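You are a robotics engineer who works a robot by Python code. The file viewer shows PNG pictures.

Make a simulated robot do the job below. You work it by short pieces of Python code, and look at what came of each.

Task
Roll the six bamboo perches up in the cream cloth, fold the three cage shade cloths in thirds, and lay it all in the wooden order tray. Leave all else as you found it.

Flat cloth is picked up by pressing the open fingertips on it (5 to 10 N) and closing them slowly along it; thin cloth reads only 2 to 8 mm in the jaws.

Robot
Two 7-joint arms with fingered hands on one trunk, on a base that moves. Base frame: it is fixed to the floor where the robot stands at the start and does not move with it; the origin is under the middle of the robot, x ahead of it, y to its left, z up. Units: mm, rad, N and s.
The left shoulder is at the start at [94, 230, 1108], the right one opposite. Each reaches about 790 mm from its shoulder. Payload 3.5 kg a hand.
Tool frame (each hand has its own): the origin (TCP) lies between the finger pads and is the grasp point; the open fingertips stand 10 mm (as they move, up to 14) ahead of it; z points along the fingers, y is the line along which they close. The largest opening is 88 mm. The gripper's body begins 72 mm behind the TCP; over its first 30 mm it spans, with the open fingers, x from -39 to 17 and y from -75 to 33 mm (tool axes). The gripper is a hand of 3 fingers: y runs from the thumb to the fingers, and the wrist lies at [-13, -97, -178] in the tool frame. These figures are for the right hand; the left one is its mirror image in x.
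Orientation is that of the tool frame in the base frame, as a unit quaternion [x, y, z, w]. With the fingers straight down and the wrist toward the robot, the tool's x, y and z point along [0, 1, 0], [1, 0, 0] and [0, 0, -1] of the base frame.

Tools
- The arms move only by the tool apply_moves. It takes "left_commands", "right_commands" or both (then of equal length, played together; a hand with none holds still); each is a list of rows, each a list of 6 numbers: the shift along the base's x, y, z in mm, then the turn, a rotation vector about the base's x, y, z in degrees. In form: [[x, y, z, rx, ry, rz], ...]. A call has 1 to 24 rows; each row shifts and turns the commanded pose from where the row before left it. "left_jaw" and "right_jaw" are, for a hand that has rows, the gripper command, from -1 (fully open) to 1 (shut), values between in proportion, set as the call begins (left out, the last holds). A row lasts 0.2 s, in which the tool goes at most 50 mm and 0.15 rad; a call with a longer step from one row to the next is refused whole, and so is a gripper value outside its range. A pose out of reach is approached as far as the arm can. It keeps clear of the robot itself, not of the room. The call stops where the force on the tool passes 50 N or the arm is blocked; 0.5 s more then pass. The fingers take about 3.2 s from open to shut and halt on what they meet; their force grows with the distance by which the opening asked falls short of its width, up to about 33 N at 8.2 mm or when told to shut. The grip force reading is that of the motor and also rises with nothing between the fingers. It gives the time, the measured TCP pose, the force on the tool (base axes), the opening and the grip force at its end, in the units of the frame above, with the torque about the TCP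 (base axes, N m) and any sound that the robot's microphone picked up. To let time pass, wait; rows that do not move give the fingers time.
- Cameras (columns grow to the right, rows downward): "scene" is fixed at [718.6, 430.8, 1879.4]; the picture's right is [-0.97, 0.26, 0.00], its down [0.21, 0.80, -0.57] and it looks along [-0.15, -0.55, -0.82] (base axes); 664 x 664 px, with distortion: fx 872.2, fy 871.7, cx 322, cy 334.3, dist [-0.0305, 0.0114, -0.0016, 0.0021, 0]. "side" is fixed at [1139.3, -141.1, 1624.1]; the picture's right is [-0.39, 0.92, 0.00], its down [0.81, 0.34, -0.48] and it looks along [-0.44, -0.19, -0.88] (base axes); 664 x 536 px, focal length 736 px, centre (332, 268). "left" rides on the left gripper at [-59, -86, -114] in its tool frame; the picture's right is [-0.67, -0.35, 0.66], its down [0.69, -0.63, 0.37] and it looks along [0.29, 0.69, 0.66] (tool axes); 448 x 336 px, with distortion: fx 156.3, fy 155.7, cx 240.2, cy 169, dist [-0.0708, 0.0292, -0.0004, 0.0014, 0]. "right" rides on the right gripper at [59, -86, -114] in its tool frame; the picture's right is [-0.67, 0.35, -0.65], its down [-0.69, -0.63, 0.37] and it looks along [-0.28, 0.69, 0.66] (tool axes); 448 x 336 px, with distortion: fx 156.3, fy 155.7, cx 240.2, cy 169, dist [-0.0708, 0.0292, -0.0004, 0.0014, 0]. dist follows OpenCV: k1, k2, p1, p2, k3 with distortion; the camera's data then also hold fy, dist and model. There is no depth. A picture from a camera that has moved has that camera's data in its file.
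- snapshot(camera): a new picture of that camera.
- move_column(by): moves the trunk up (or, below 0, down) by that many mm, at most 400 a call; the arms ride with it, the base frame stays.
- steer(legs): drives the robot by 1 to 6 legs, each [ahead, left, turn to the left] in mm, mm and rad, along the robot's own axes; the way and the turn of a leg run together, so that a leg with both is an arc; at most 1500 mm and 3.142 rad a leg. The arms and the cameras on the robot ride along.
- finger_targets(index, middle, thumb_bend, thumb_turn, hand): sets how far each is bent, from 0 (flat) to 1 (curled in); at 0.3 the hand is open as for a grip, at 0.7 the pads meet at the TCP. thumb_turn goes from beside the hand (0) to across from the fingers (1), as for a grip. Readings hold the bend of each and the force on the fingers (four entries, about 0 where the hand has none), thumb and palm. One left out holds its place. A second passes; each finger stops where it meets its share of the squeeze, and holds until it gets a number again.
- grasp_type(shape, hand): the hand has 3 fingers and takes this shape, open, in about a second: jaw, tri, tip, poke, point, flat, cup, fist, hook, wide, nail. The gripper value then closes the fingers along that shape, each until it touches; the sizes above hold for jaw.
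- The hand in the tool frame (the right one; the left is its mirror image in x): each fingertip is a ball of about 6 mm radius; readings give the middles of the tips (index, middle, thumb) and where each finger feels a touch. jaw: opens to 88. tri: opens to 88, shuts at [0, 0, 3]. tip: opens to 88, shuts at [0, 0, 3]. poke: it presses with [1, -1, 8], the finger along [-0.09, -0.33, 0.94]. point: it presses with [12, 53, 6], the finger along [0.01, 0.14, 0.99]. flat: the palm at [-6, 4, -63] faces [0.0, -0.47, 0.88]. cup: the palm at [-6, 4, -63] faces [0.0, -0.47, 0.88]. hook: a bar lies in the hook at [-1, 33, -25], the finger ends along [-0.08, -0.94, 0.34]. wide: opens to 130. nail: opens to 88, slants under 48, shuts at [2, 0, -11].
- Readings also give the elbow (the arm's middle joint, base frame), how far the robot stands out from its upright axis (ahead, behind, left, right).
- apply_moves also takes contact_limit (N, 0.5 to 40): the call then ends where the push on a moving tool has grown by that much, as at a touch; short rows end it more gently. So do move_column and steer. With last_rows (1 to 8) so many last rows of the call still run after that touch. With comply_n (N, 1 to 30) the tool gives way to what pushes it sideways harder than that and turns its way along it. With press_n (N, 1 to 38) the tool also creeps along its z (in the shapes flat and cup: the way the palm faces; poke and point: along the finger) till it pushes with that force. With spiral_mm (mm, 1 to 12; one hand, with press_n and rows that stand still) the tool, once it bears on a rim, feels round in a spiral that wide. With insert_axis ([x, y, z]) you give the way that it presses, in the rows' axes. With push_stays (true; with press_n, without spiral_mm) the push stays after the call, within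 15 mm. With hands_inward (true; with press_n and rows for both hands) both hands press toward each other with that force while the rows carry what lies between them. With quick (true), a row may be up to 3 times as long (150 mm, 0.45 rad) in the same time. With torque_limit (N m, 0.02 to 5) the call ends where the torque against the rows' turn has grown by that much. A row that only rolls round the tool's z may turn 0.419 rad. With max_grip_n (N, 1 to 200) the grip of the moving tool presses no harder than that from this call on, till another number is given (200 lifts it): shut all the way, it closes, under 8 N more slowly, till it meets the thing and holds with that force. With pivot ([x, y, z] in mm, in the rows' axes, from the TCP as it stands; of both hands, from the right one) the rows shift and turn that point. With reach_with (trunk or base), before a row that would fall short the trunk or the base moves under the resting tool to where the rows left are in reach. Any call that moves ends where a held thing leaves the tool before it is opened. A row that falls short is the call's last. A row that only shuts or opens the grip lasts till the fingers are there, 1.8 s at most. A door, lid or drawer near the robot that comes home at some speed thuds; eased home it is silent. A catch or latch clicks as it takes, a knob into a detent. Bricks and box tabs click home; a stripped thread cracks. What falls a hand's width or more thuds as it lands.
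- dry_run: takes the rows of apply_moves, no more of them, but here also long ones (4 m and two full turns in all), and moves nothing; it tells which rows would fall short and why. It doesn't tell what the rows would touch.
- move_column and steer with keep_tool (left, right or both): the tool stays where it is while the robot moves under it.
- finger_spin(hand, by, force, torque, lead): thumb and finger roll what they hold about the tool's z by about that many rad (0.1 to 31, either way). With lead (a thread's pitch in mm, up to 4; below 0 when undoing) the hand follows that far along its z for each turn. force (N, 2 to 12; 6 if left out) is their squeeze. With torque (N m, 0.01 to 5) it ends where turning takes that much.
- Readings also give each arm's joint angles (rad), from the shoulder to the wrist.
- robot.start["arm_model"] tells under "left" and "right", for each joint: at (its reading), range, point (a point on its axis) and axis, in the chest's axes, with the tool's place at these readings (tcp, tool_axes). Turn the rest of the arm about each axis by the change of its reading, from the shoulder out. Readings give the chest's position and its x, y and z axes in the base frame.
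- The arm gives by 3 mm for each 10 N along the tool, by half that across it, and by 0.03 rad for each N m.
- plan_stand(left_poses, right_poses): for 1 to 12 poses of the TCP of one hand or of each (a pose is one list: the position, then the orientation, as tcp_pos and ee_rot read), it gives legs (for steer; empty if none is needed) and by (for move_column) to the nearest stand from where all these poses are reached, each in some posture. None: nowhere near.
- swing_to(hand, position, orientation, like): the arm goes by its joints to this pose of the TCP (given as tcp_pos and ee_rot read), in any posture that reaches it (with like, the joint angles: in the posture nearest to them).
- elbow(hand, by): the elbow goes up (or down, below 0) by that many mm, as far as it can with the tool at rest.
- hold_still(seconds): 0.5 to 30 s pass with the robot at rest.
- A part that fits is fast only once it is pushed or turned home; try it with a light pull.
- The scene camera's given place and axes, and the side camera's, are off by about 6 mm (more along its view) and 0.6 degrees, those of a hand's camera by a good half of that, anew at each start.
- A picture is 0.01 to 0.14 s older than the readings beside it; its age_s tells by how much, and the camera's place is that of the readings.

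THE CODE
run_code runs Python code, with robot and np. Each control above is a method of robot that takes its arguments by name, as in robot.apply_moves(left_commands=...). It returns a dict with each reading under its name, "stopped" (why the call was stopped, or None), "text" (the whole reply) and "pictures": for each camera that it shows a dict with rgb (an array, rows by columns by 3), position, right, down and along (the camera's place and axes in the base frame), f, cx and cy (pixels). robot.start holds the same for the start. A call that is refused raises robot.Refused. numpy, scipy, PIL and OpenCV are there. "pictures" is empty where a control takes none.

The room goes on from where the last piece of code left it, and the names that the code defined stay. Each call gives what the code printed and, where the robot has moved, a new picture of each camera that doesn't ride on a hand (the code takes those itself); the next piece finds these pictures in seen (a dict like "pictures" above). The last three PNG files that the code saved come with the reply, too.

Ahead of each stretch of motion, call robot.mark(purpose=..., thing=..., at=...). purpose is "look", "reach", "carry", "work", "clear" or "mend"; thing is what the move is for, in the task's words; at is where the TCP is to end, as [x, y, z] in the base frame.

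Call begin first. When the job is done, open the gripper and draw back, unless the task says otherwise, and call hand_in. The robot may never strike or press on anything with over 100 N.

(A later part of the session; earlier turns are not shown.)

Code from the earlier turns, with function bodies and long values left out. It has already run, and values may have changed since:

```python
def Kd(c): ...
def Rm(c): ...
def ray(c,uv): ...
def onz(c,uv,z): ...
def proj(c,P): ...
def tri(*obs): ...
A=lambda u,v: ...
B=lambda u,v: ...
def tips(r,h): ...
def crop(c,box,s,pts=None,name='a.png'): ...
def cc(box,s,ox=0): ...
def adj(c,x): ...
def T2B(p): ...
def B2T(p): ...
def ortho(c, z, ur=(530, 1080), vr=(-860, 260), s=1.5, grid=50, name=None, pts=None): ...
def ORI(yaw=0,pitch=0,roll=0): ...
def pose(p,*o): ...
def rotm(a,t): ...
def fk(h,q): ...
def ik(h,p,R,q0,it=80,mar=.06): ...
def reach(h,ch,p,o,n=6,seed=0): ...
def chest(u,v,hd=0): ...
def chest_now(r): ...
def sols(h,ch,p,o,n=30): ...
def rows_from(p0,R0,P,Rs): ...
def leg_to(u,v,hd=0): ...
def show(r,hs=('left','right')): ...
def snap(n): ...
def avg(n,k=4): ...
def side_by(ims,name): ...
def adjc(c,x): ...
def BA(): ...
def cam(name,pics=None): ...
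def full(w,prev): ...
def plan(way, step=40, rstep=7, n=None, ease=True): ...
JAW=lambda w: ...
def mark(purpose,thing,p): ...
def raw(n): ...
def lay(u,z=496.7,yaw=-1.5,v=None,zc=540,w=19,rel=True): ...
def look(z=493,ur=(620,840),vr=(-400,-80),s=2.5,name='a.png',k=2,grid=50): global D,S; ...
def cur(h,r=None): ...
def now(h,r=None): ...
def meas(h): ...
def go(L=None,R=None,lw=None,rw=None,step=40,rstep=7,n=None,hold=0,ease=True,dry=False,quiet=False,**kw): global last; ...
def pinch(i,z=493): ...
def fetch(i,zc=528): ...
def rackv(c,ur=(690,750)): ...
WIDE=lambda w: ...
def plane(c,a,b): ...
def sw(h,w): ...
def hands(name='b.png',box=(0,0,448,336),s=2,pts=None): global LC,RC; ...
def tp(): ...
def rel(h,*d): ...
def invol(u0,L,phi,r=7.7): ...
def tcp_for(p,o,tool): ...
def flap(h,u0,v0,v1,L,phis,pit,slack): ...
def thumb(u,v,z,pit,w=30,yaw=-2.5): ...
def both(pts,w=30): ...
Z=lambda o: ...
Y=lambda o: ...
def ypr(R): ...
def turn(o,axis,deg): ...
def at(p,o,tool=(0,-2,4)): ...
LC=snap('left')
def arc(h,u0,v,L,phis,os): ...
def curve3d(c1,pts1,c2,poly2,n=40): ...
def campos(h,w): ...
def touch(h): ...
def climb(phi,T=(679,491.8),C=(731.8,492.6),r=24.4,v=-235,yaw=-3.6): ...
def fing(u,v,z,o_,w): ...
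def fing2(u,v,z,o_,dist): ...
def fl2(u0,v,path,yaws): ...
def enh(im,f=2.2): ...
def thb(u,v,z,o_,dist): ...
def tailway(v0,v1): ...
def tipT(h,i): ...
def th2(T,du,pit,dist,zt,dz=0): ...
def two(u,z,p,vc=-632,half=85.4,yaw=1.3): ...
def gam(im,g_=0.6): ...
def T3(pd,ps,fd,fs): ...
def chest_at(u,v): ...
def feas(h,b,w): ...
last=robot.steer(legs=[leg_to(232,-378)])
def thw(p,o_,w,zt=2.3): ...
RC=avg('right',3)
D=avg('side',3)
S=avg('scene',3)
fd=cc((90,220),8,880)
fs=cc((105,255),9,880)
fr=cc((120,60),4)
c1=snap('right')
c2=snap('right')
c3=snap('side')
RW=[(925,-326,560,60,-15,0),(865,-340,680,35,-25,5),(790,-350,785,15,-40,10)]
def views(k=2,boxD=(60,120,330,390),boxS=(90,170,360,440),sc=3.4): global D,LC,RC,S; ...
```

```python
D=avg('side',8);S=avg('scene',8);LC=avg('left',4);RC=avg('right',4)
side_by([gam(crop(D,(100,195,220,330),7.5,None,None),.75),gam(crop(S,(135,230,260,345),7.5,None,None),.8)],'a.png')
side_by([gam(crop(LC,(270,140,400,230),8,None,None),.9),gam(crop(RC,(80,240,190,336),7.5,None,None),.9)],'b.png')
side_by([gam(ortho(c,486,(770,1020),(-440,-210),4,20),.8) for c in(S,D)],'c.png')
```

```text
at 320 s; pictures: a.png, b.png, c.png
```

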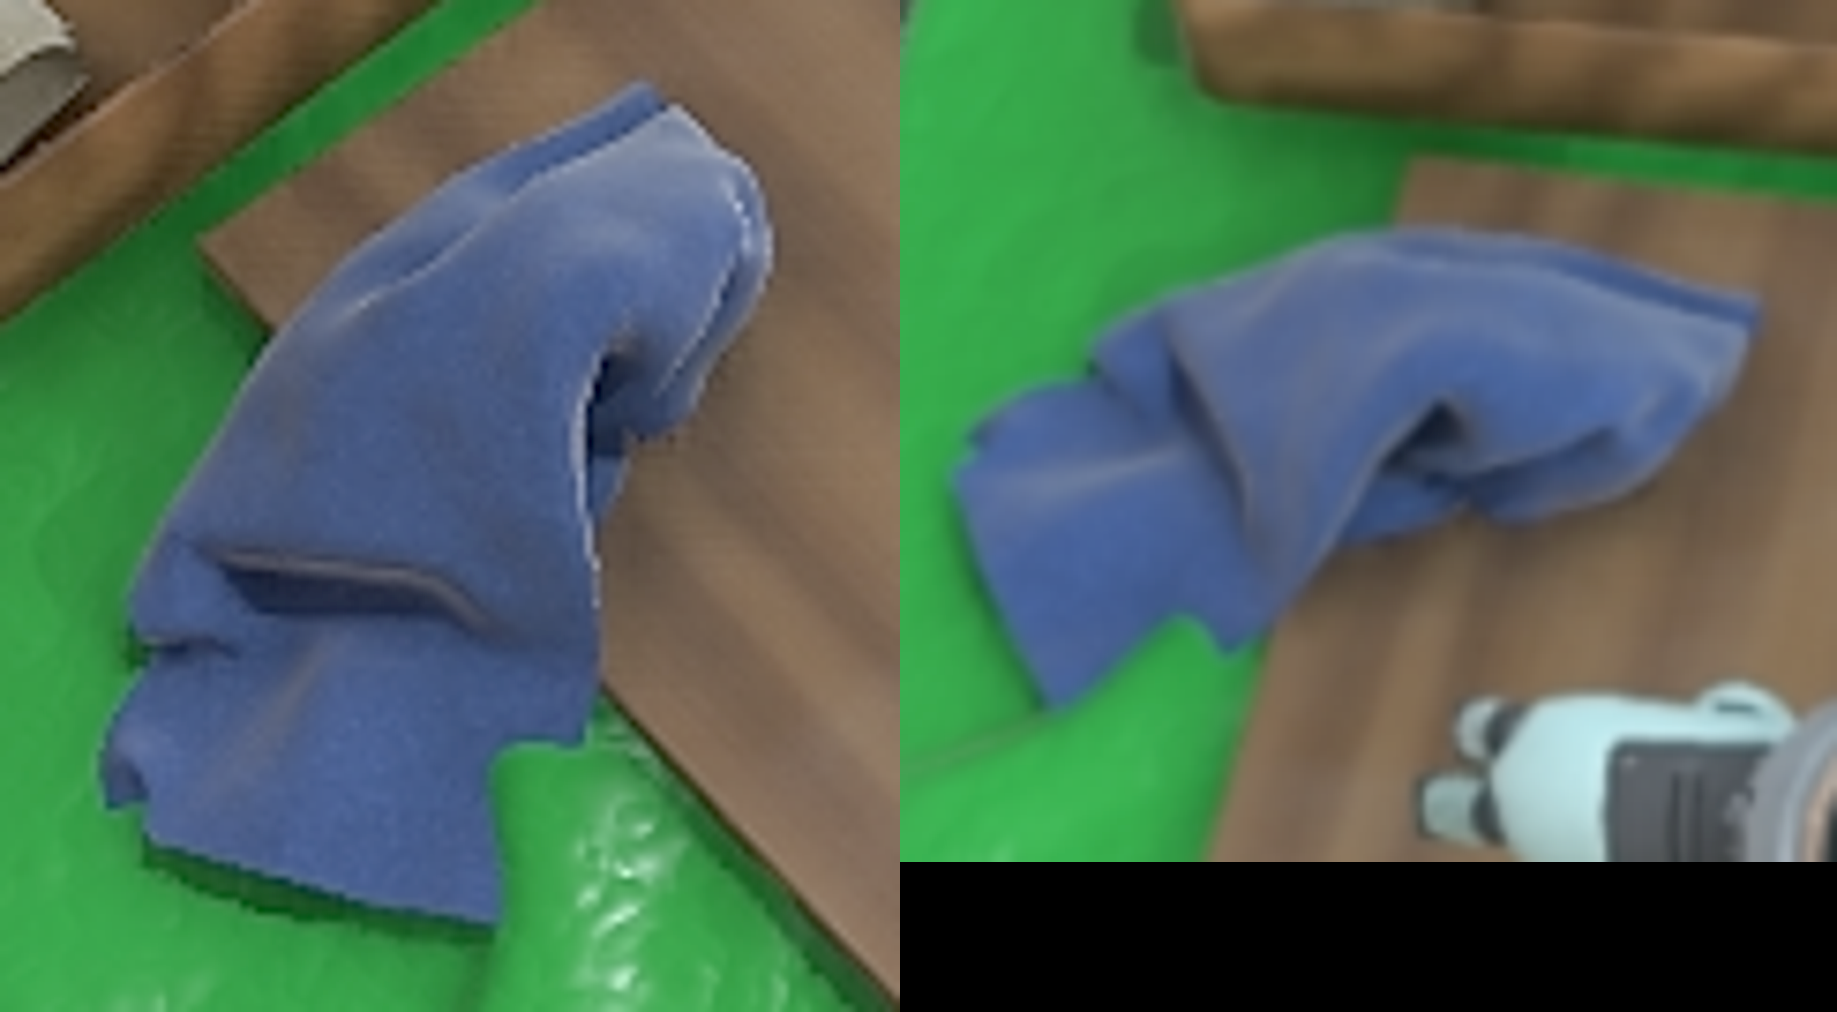

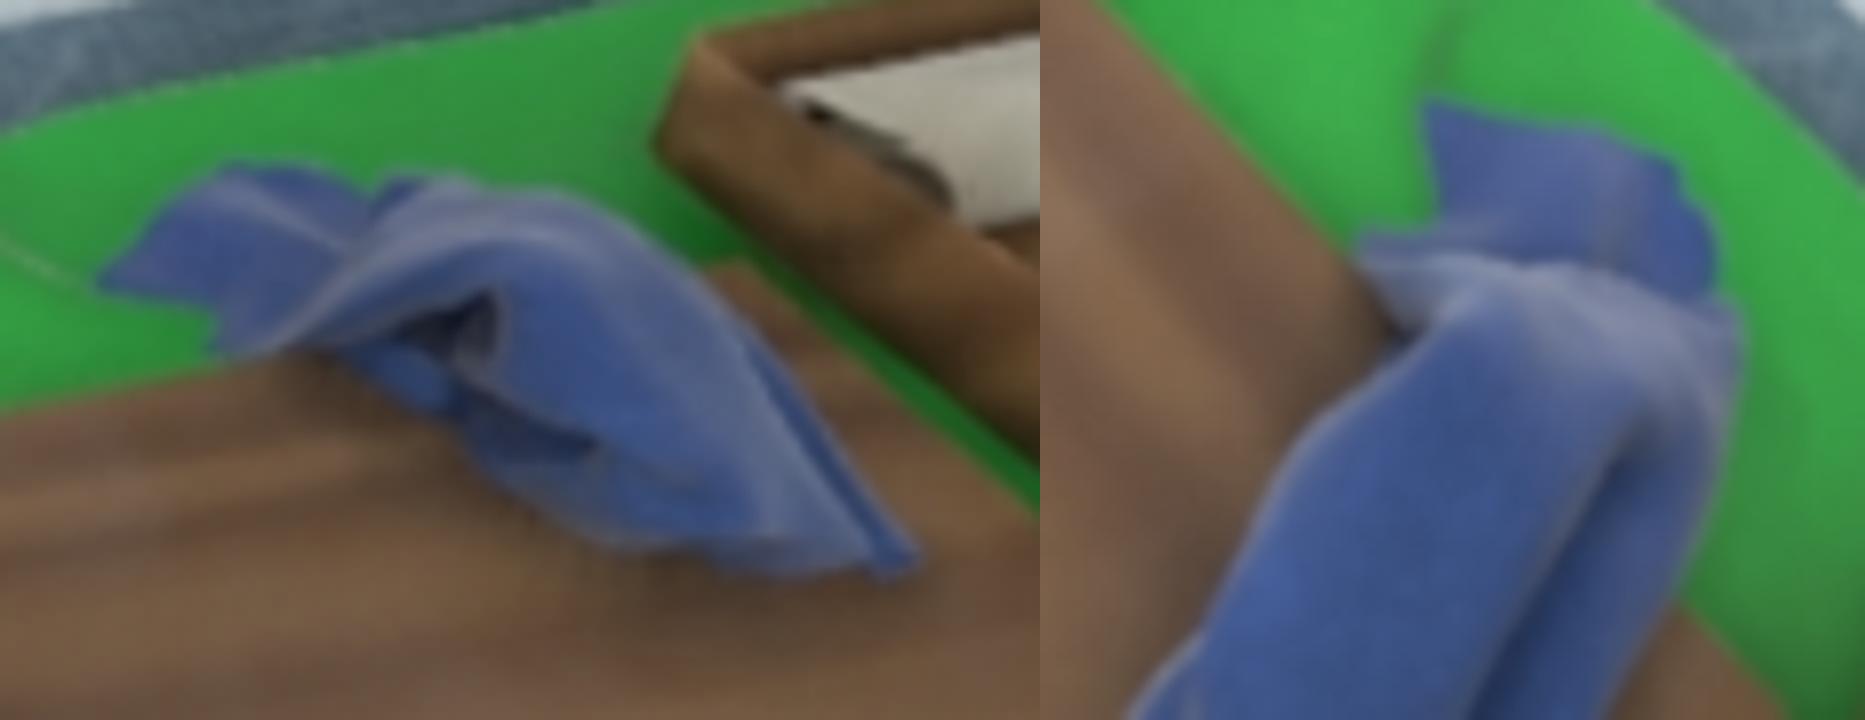

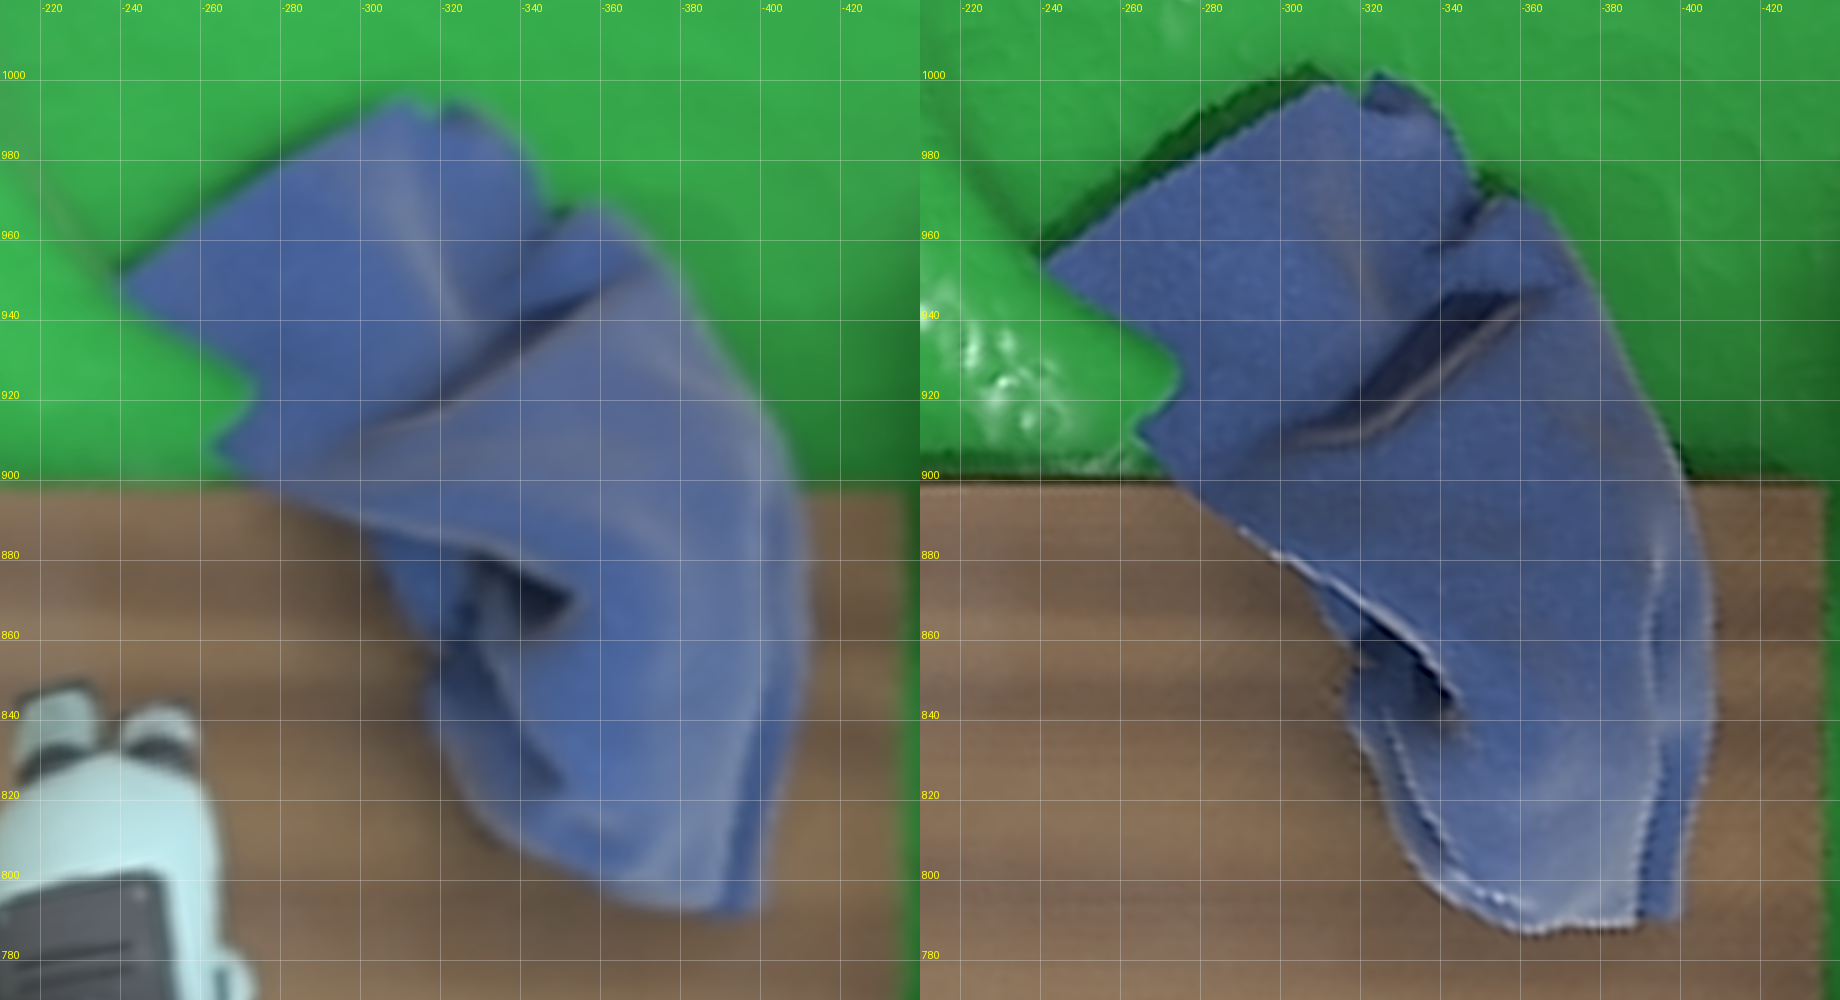

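```python
fd=cc((100,195),7.5);fs=cc((135,230),7.5,900);fl_=cc((270,140),8);fr=cc((80,240),7.5,1040)
pD=[fd(*p) for p in[(598,640),(597,600),(588,540),(580,480),(578,430),(590,380),(610,352)]]
print(curve3d(D,pD,S,[fs(*p) for p in[(1235,652),(1280,610),(1330,545),(1370,485),(1400,440),(1440,400)]]).round(1))
print(curve3d(D,pD,LC,[fl_(*p) for p in[(215,355),(290,345),(350,330),(400,315),(440,305),(490,290)]]).round(1))
print(last['right_fingertips'],last['right_bend'],last['left_joint angles'])
```

```text
[[ 894.1 -279.3  493.     0.1]
 [ 888.9 -284.9  498.5    0. ]
 [ 882.1 -295.3  505.     0. ]
 [ 875.5 -304.7  513.     0.1]
 [ 869.5 -310.8  521.5    0. ]
 [ 861.7 -313.4  532.     0. ]
 [ 856.3 -309.8  543.     0. ]]
[[ 894.1 -279.3  493.     0.1]
 [ 888.9 -284.9  498.5    0.1]
 [ 882.4 -294.5  506.5    0.1]
 [ 876.1 -303.   516.     0.1]
 [ 870.  -309.6  523.5    0.1]
 [ 862.2 -312.2  534.     0.1]
 [ 856.  -310.6  541.5    0. ]]
[[5.5, 2.9, 4.4], [-9.0, 1.7, 4.0], [0.3, -4.8, 3.3]] [0.69, 0.71, 0.7, 1.0] [0.286, 1.527, -0.199, 2.361, 0.599, -0.67, 2.016]
at 320 s; pictures: none, as the robot has not moved
```

```python
oL=(-35,-48,0)
LW=[(800,-230,585,-15,-32,-15),(857,-297,531,*oL)];RW=[(775,-450,745,15,-25,28),(765,-530,690,10,-10,48)]
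go(L=LW,R=RW,dry=True)
mark('mend','blue shade cloth',(880,-322,519))
go(L=LW,R=RW,lw=26,rw=26,n=11)
c1=snap('left')
go(L=[(881,-323,519,*oL)],n=4)
c2=snap('left');c3=snap('side')
side_by([gam(crop(c1,(180,110,330,260),4,None,None),.7),gam(crop(c2,(180,110,330,260),4,None,None),.7),gam(crop(c3,(120,200,240,320),5,None,None),.8)],'a.png')
```

```text
13 every row is in reach
left fingertips at the last pose, as now bent (base frame): [[671.0, -630.0, 544.0], [683.0, -623.0, 544.0], [662.0, -606.0, 515.0]]
right fingertips at the last pose, as now bent (base frame): [[494.0, -784.0, 692.0], [491.0, -795.0, 681.0], [485.0, -787.0, 687.0]]
L T [ 856.6 -295.7  531.5] ypr [-34.8 -48.1  -0.3] F [ 0.4 -0.8 -1.8] w 25.5 g 0.0 ff [0.0, 0.0, 0.0, 0.0, 0.0, 0.0]
R T [ 764.8 -528.8  689.8] ypr [ 10.3 -10.1  47.6] F [ 0.3 -1.4 -1.4] w 23.8 g 0.0 ff [0.0, 0.0, 0.1, 0.0, 0.0, 0.0]
t 325.5
L T [ 880.9 -321.5  519.2] ypr [-34.8 -48.1  -0.3] F [ 0.1 -1.  -1.2] w 25.5 g 0.1 ff [0.0, 0.0, 0.0, 0.1, 0.0, 0.0]
t 326.7
at 327 s; pictures: scene, side, a.png
```

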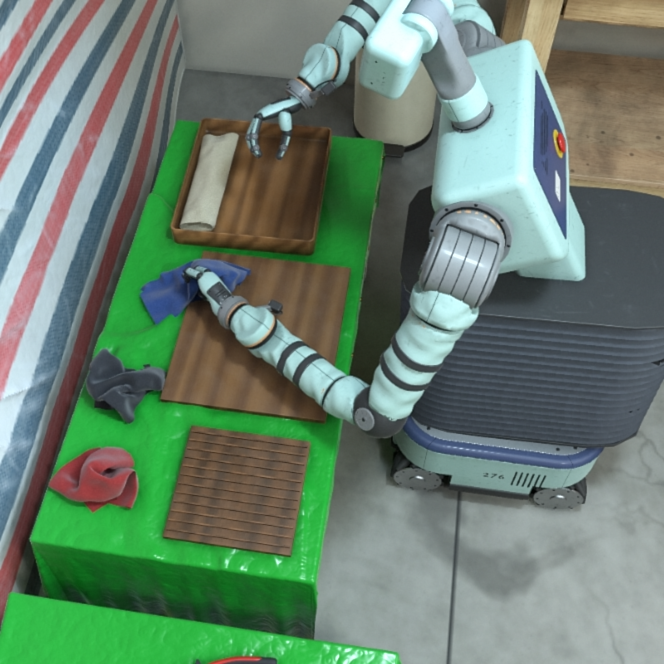

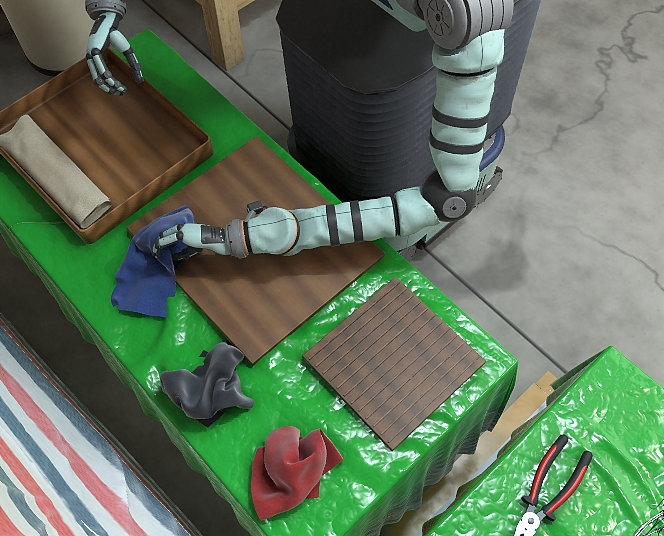

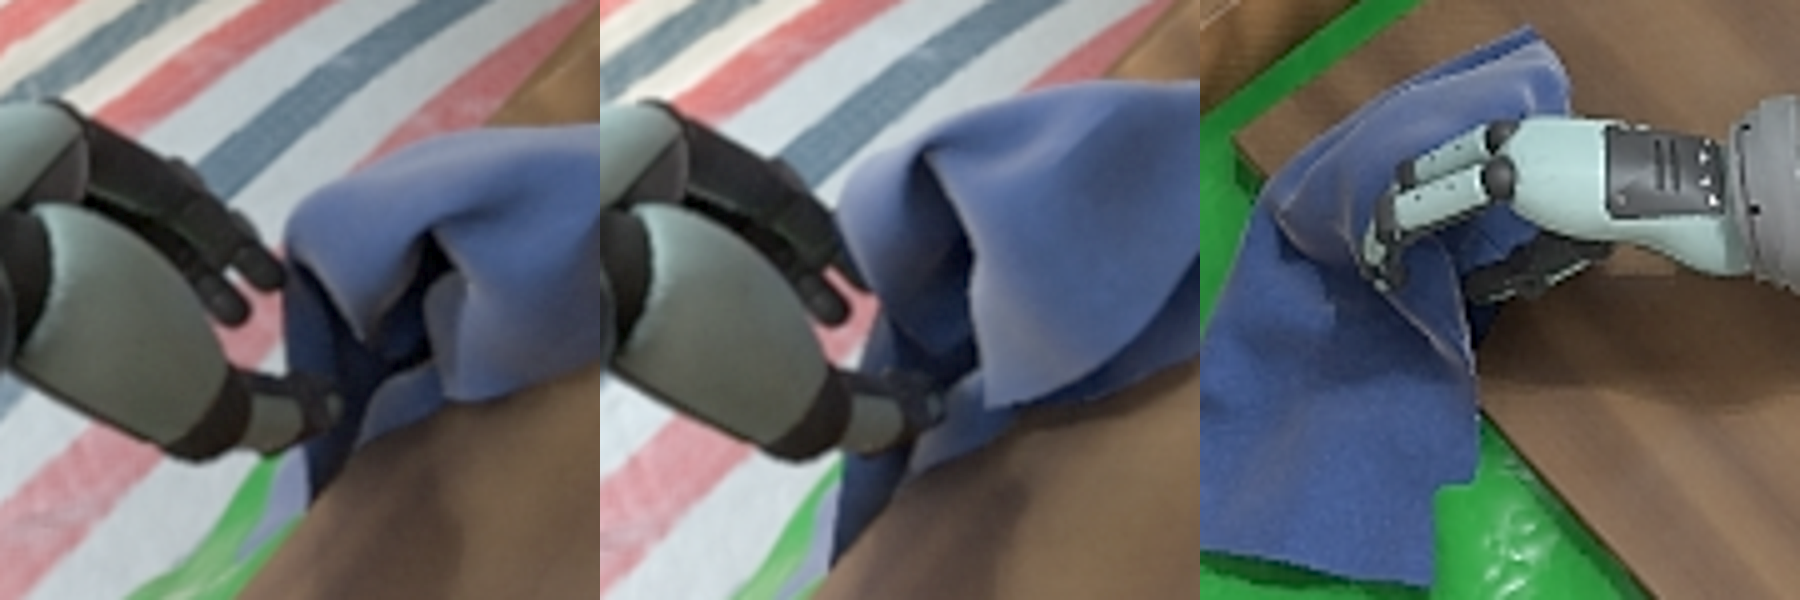

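```python
go(L=[rel('left',0,0,0)],lw=0,n=1,max_grip_n=200)
print(last['left_fingertips'])
mark('work','blue shade cloth',(790,-290,790))
go(L=[(872,-318,560,-32,-48,0),(840,-305,650,-24,-47,0)],n=9,hold=1)
print(last['left_fingertips'])
views(1)
```

```text
L T [ 881.  -321.7  519.3] ypr [-34.8 -48.1  -0.3] F [ 10.1 -19.8   3.6] w 0.0 g 32.7 ff [0.0, 0.0, 0.0, 0.1, 0.1, 0.1]
t 328.9
[[-6.5, 5.3, 4.6], [8.4, -4.3, 0.6], [1.0, 6.1, 1.1]]
L T [ 840.  -304.   650.1] ypr [-23.7 -47.1  -0.4] F [ 0.3 -1.4 -2.2] w 0.0 g 2.9 ff [0.0, 0.0, 0.1, 0.0, 0.0, 0.1]
t 331.8
[[-6.1, 0.2, 0.6], [10.8, -2.1, -1.3], [1.4, 8.2, -0.6]]
at 333 s; pictures: scene, side, a.png, b.png
```

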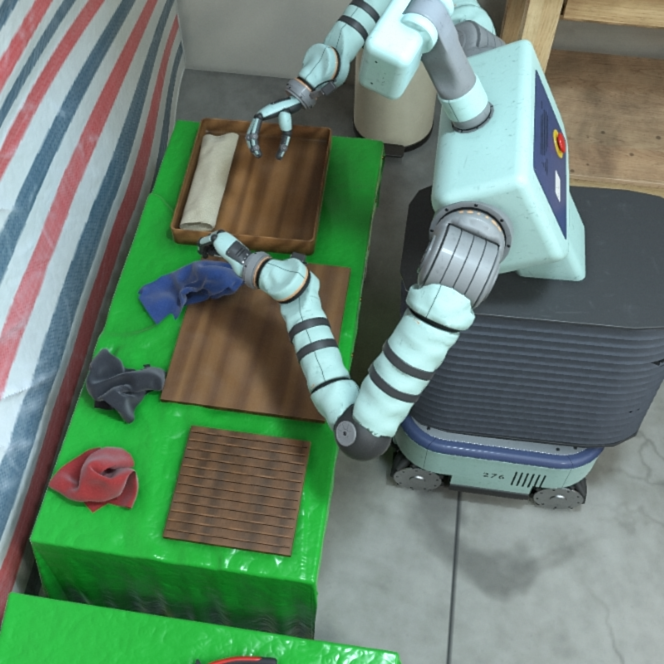

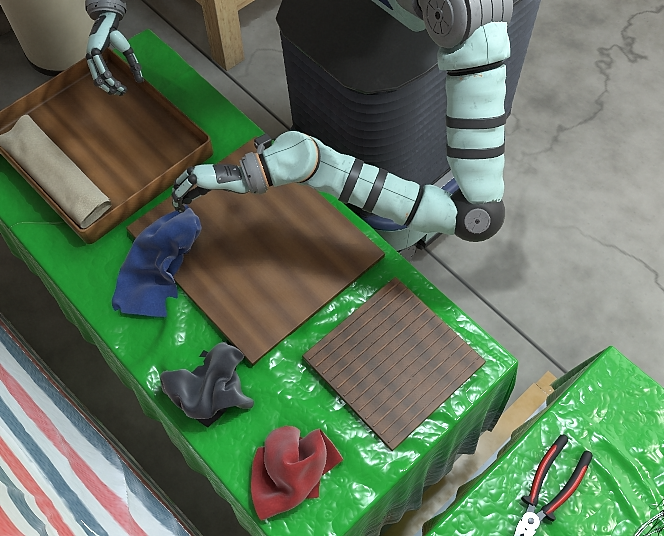

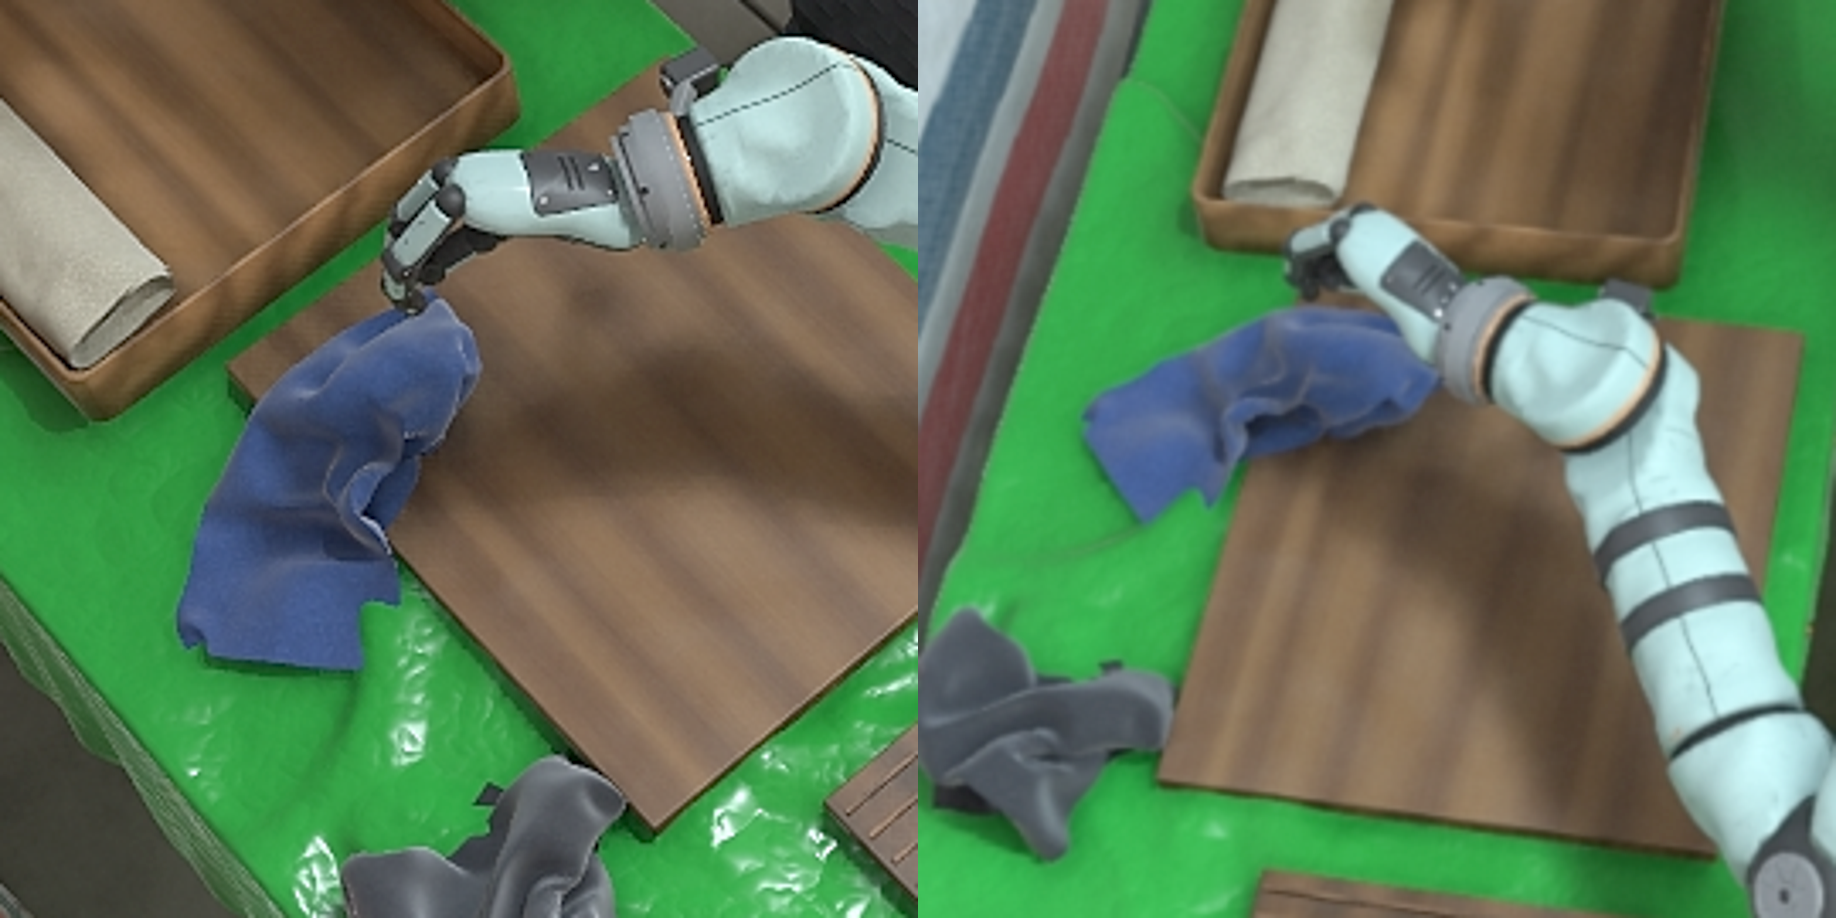

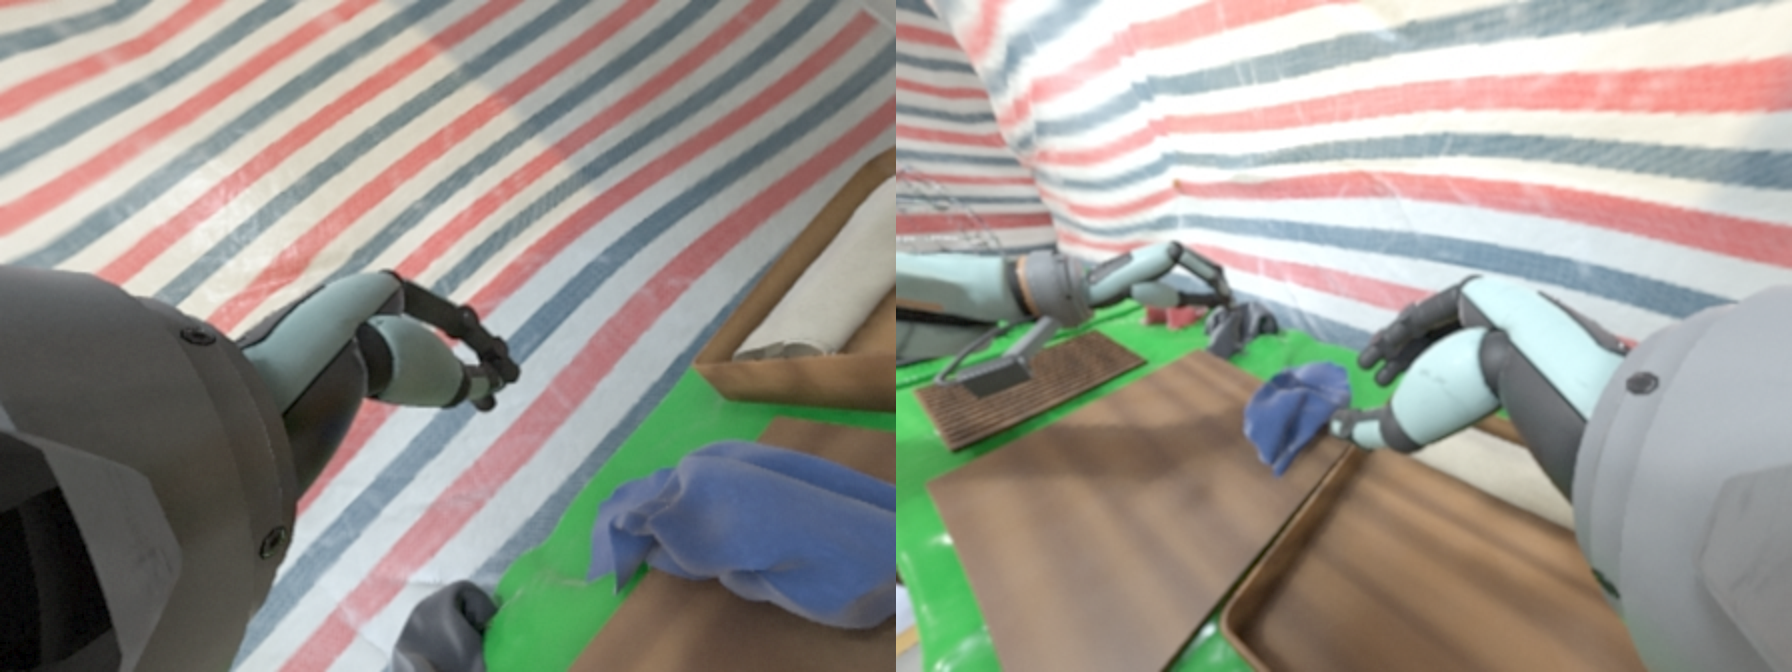

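```python
D=avg('side',3);S=avg('scene',3)
side_by([gam(crop(D,(100,195,220,330),7.5,None,None),.75),gam(crop(S,(135,230,260,345),7.5,None,None),.8)],'a.png')
side_by([gam(crop(LC,(280,200,448,336),6,None,None),.9),gam(crop(RC,(160,165,250,250),9,None,None),.9)],'b.png')
side_by([gam(ortho(c,486,(770,1020),(-440,-210),4,20),.8) for c in(S,D)],'c.png')
print(last['text'])
```

```text
clock: 331.8
left_tcp_pos: [648.0, -614.9, 650.1]
left_ee_rot: [0.854, 0.332, 0.142, 0.373]
left_force: [-0.3, -1.4, -2.2]
left_torque: [-0.12, -0.25, 0.02]
left_gripper_width: 0.0
left_grip_force: 2.9
left_shape: jaw
left_bend: [0.73, 0.73, 0.7, 1.0]
left_finger forces: [0.0, 0.0, 0.1, 0.0, 0.0, 0.1]
left_fingertips: [[-6.1, 0.2, 0.6], [10.8, -2.1, -1.3], [1.4, 8.2, -0.6]]
left_joint angles: [0.744, 0.756, -0.646, 2.154, -0.204, -0.85, 1.335]
left_elbow: [480.0, -179.0, 661.0]
right_tcp_pos: [489.2, -790.8, 689.9]
right_ee_rot: [0.693, 0.593, 0.365, -0.186]
right_force: [-2.6, -1.1, -1.5]
right_torque: [0.28, -0.76, 0.07]
right_gripper_width: 23.8
right_grip_force: 0.1
right_shape: jaw
right_bend: [0.59, 0.58, 0.6, 1.0]
right_finger forces: [0.0, 0.0, 0.1, 0.1, 0.1, 0.0]
right_fingertips: [[5.8, 18.7, 3.6], [-8.9, 19.1, 4.5], [0.1, -20.0, 3.0]]
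right_joint angles: [1.239, 1.639, -1.157, 2.276, 0.065, -0.15, 2.321]
right_elbow: [113.0, -1025.0, 904.0]
left joints allow a turn about the tool's z of: [5.061, -1.047]
trunk travel left (down, up): [-18.0, 436.0]
robot x, y, heading: [61.8, -437.3, -0.422]
stands out: [620.0, 260.0, 480.0, 590.0]
chest position: [171.7, -486.3, 906.3]
chest axes: [[0.8001, -0.3578, -0.4814], [0.4085, 0.9127, 0.0006], [0.4392, -0.1971, 0.8765]]
at 333 s; pictures: a.png, b.png, c.png
```

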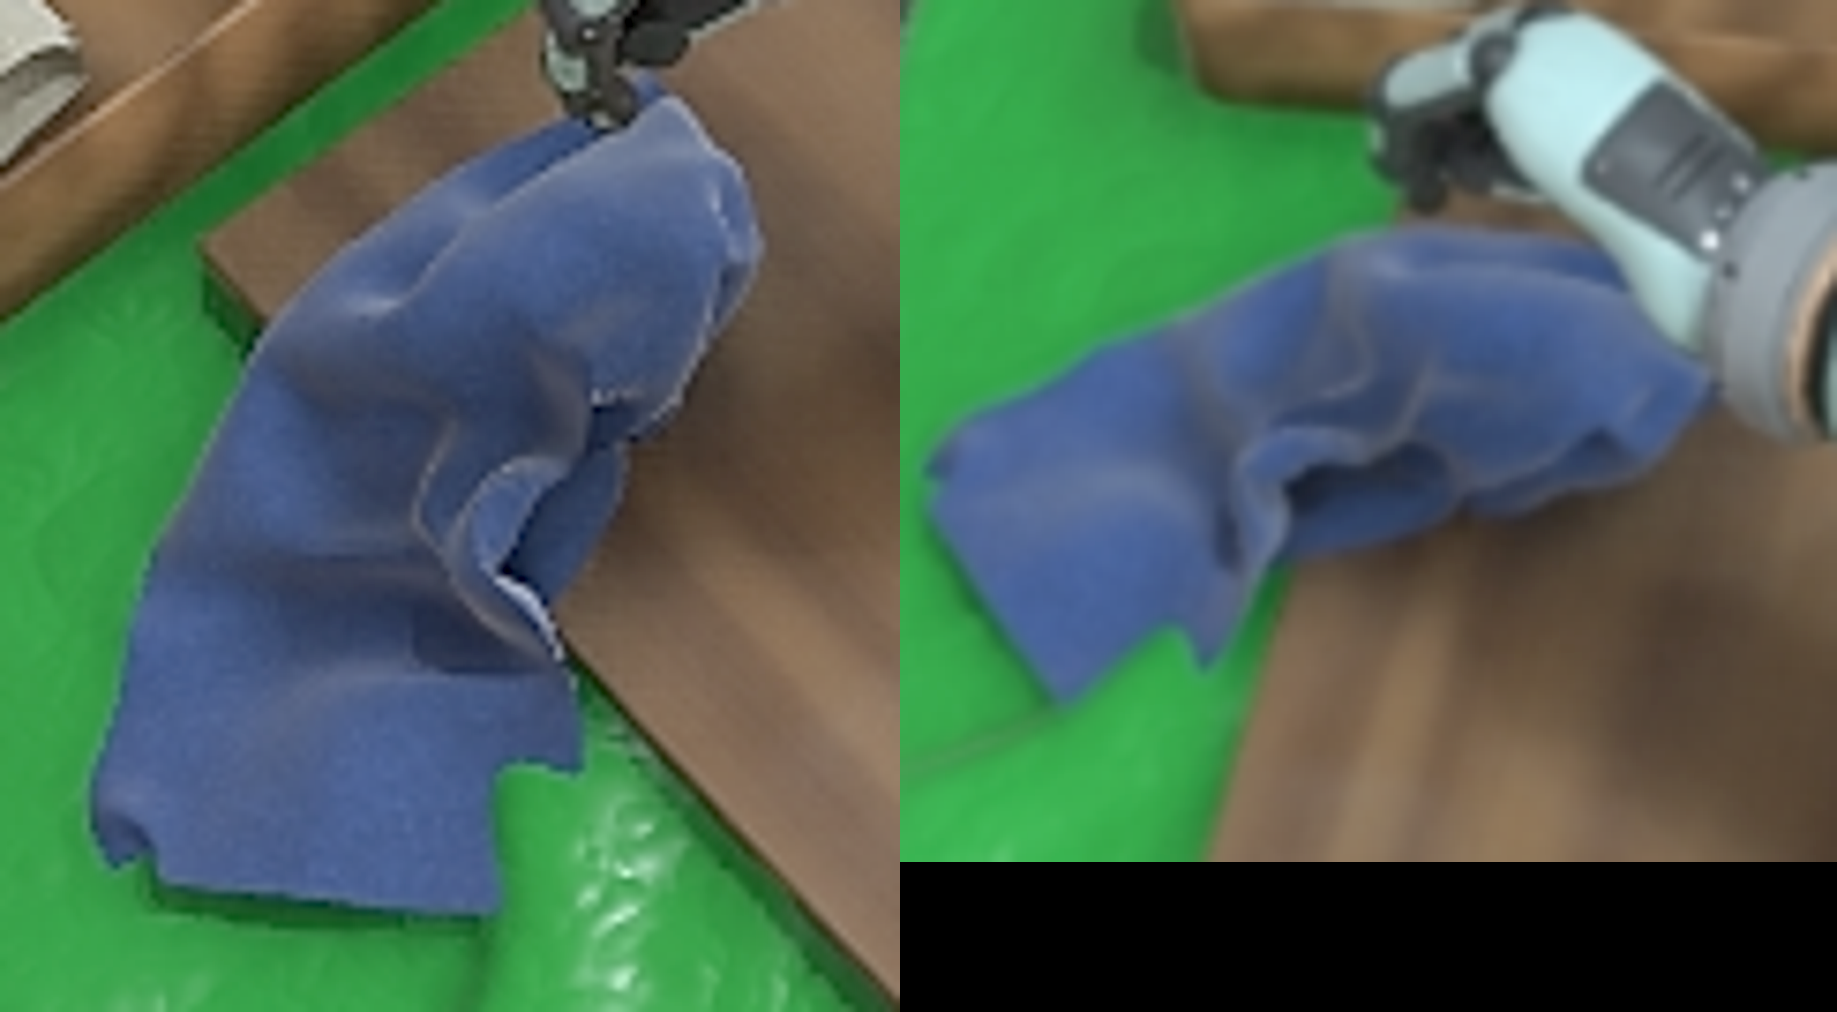

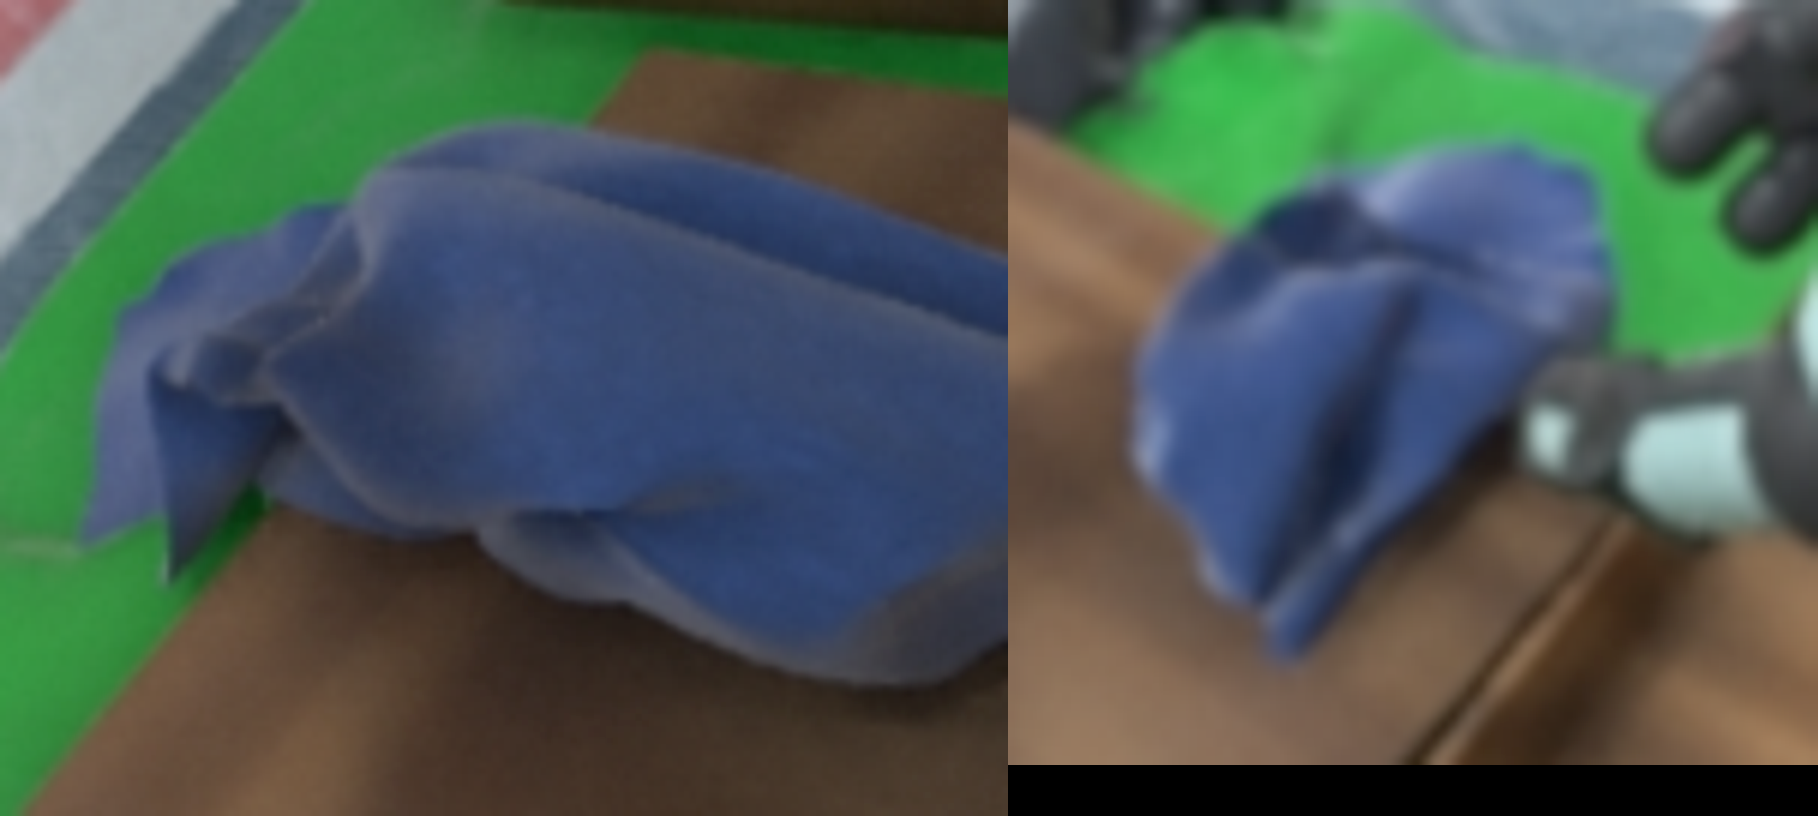

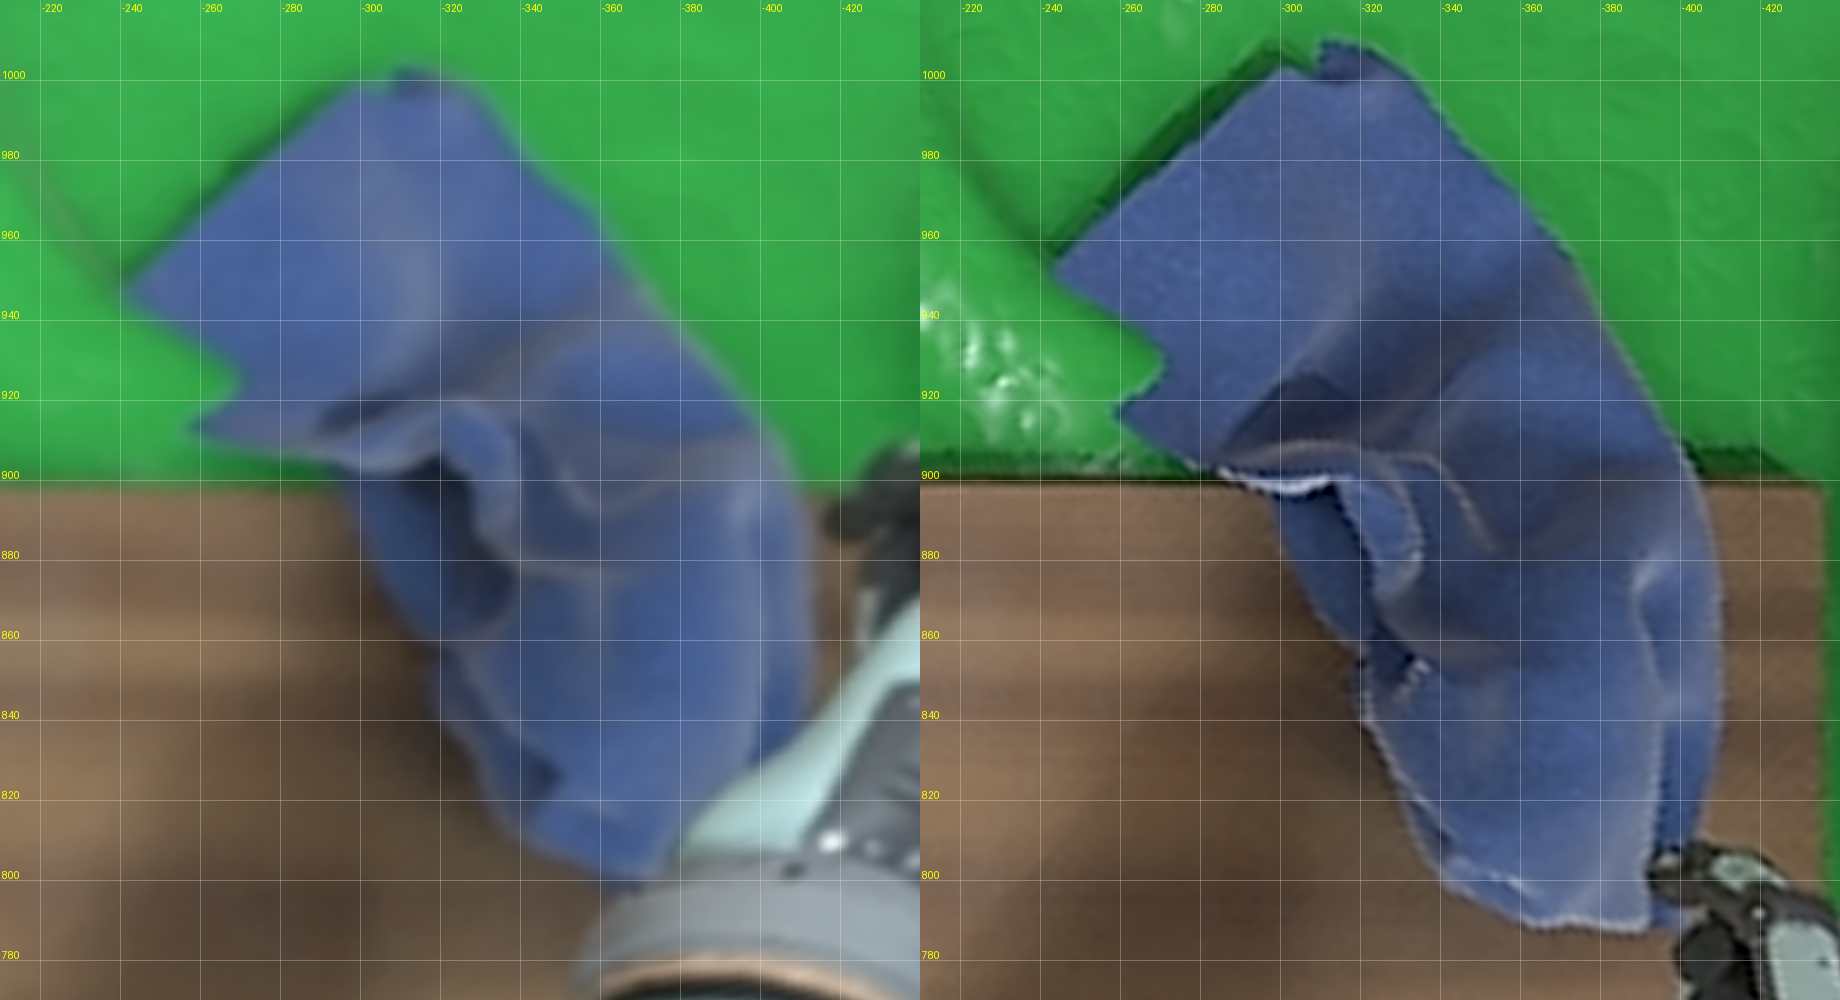

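```python
fd=cc((100,195),7.5);fs=cc((135,230),7.5,900);fl_=cc((280,200),6)
pD=[fd(*p) for p in[(578,720),(562,660),(540,615),(500,575),(530,520),(560,478),(585,430),(595,400)]]
print(curve3d(D,pD,S,[fs(*p) for p in[(1205,668),(1240,610),(1280,545),(1283,490),(1320,465),(1370,462),(1405,440),(1450,465),(1480,485)]]).round(1))
print(curve3d(D,pD,LC,[fl_(*p) for p in[(172,582),(162,470),(155,375),(190,388),(230,405),(275,400),(330,470),(400,520),(480,520)]]).round(1))
pD=[fd(*p) for p in[(450,540),(480,485),(530,462),(420,520),(445,420)]]
print(curve3d(D,pD[:3],S,[fs(*p) for p in[(1250,520),(1245,470),(1280,438),(1330,430),(1385,440)]]).round(1))
```

```text
[[ 909.3 -268.2  488.5    0. ]
 [ 903.6 -280.   494.5    0. ]
 [ 900.3 -292.6  495.     0.1]
 [ 901.5 -305.1  499.     0.1]
 [ 891.4 -301.   518.5    0.1]
 [ 880.4 -302.9  522.5    0. ]
 [ 859.6 -333.6  480.     0. ]
 [ 864.1 -308.4  532.     1.2]]
[[ 908.7 -270.1  485.     0.2]
 [ 904.1 -278.4  497.5    0.1]
 [ 902.6 -285.7  507.5    0.2]
 [ 899.4 -311.8  487.     0.1]
 [ 890.4 -303.8  513.5    0. ]
 [ 880.4 -302.9  522.5    0. ]
 [ 868.8 -308.5  523.5    0.1]
 [ 862.9 -311.6  526.5    1.2]]
[[ 906.2 -315.   508.5    0. ]
 [ 892.9 -320.5  511.     0. ]
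 [ 885.1 -304.5  533.5    0. ]]
at 333 s; pictures: none, as the robot has not moved
```

```python
oL=(-35,-25,0)
mark('mend','blue shade cloth',(896,-312,504))
go(L=[(872,-305,575,-32,-32,0),(889,-308,535,*oL),(897,-313,504,*oL)],lw=38,n=12,max_grip_n=8)
c1=snap('left')
go(L=[rel('left',0,0,0)],lw=0,n=1,max_grip_n=8)
print(last['left_fingertips'],last['left_bend'])
c2=snap('left')
go(L=[rel('left',-5,3,45)],n=5)
print(last['left_fingertips'],last['left_bend'])
c3=snap('left')
side_by([gam(crop(c,(180,110,330,260),4,None,None),.7) for c in(c1,c2,c3)],'a.png')
```

```text
L T [ 896.7 -311.6  505.1] ypr [-34.6 -25.1  -0.5] F [ 0.5  0.3 -0.3] w 38.1 g 0.2 ff [0.1, 0.0, 0.1, 0.1, 0.8, 0.1]
t 335.8
L T [ 896.7 -311.8  503.9] ypr [-34.6 -25.1  -0.5] F [ 0.6  0.1 -1. ] w 0.0 g 8.1 ff [0.1, 0.0, 0.1, 0.0, 0.0, 0.0]
t 338.1
[[-4.5, 1.7, 3.0], [8.8, 0.8, 3.6], [0.4, -10.1, 3.6]] [0.7, 0.71, 0.7, 1.0]
L T [ 892.3 -308.4  549.1] ypr [-34.6 -25.1  -0.5] F [ 0.6 -0.5 -2.6] w 0.0 g 7.8 ff [0.0, 0.0, 0.0, 0.0, 0.0, 0.0]
t 339.8
[[-4.0, 3.9, 4.2], [8.8, 0.8, 3.6], [1.1, -8.7, 2.6]] [0.7, 0.71, 0.7, 1.0]
at 340 s; pictures: scene, side, a.png
```

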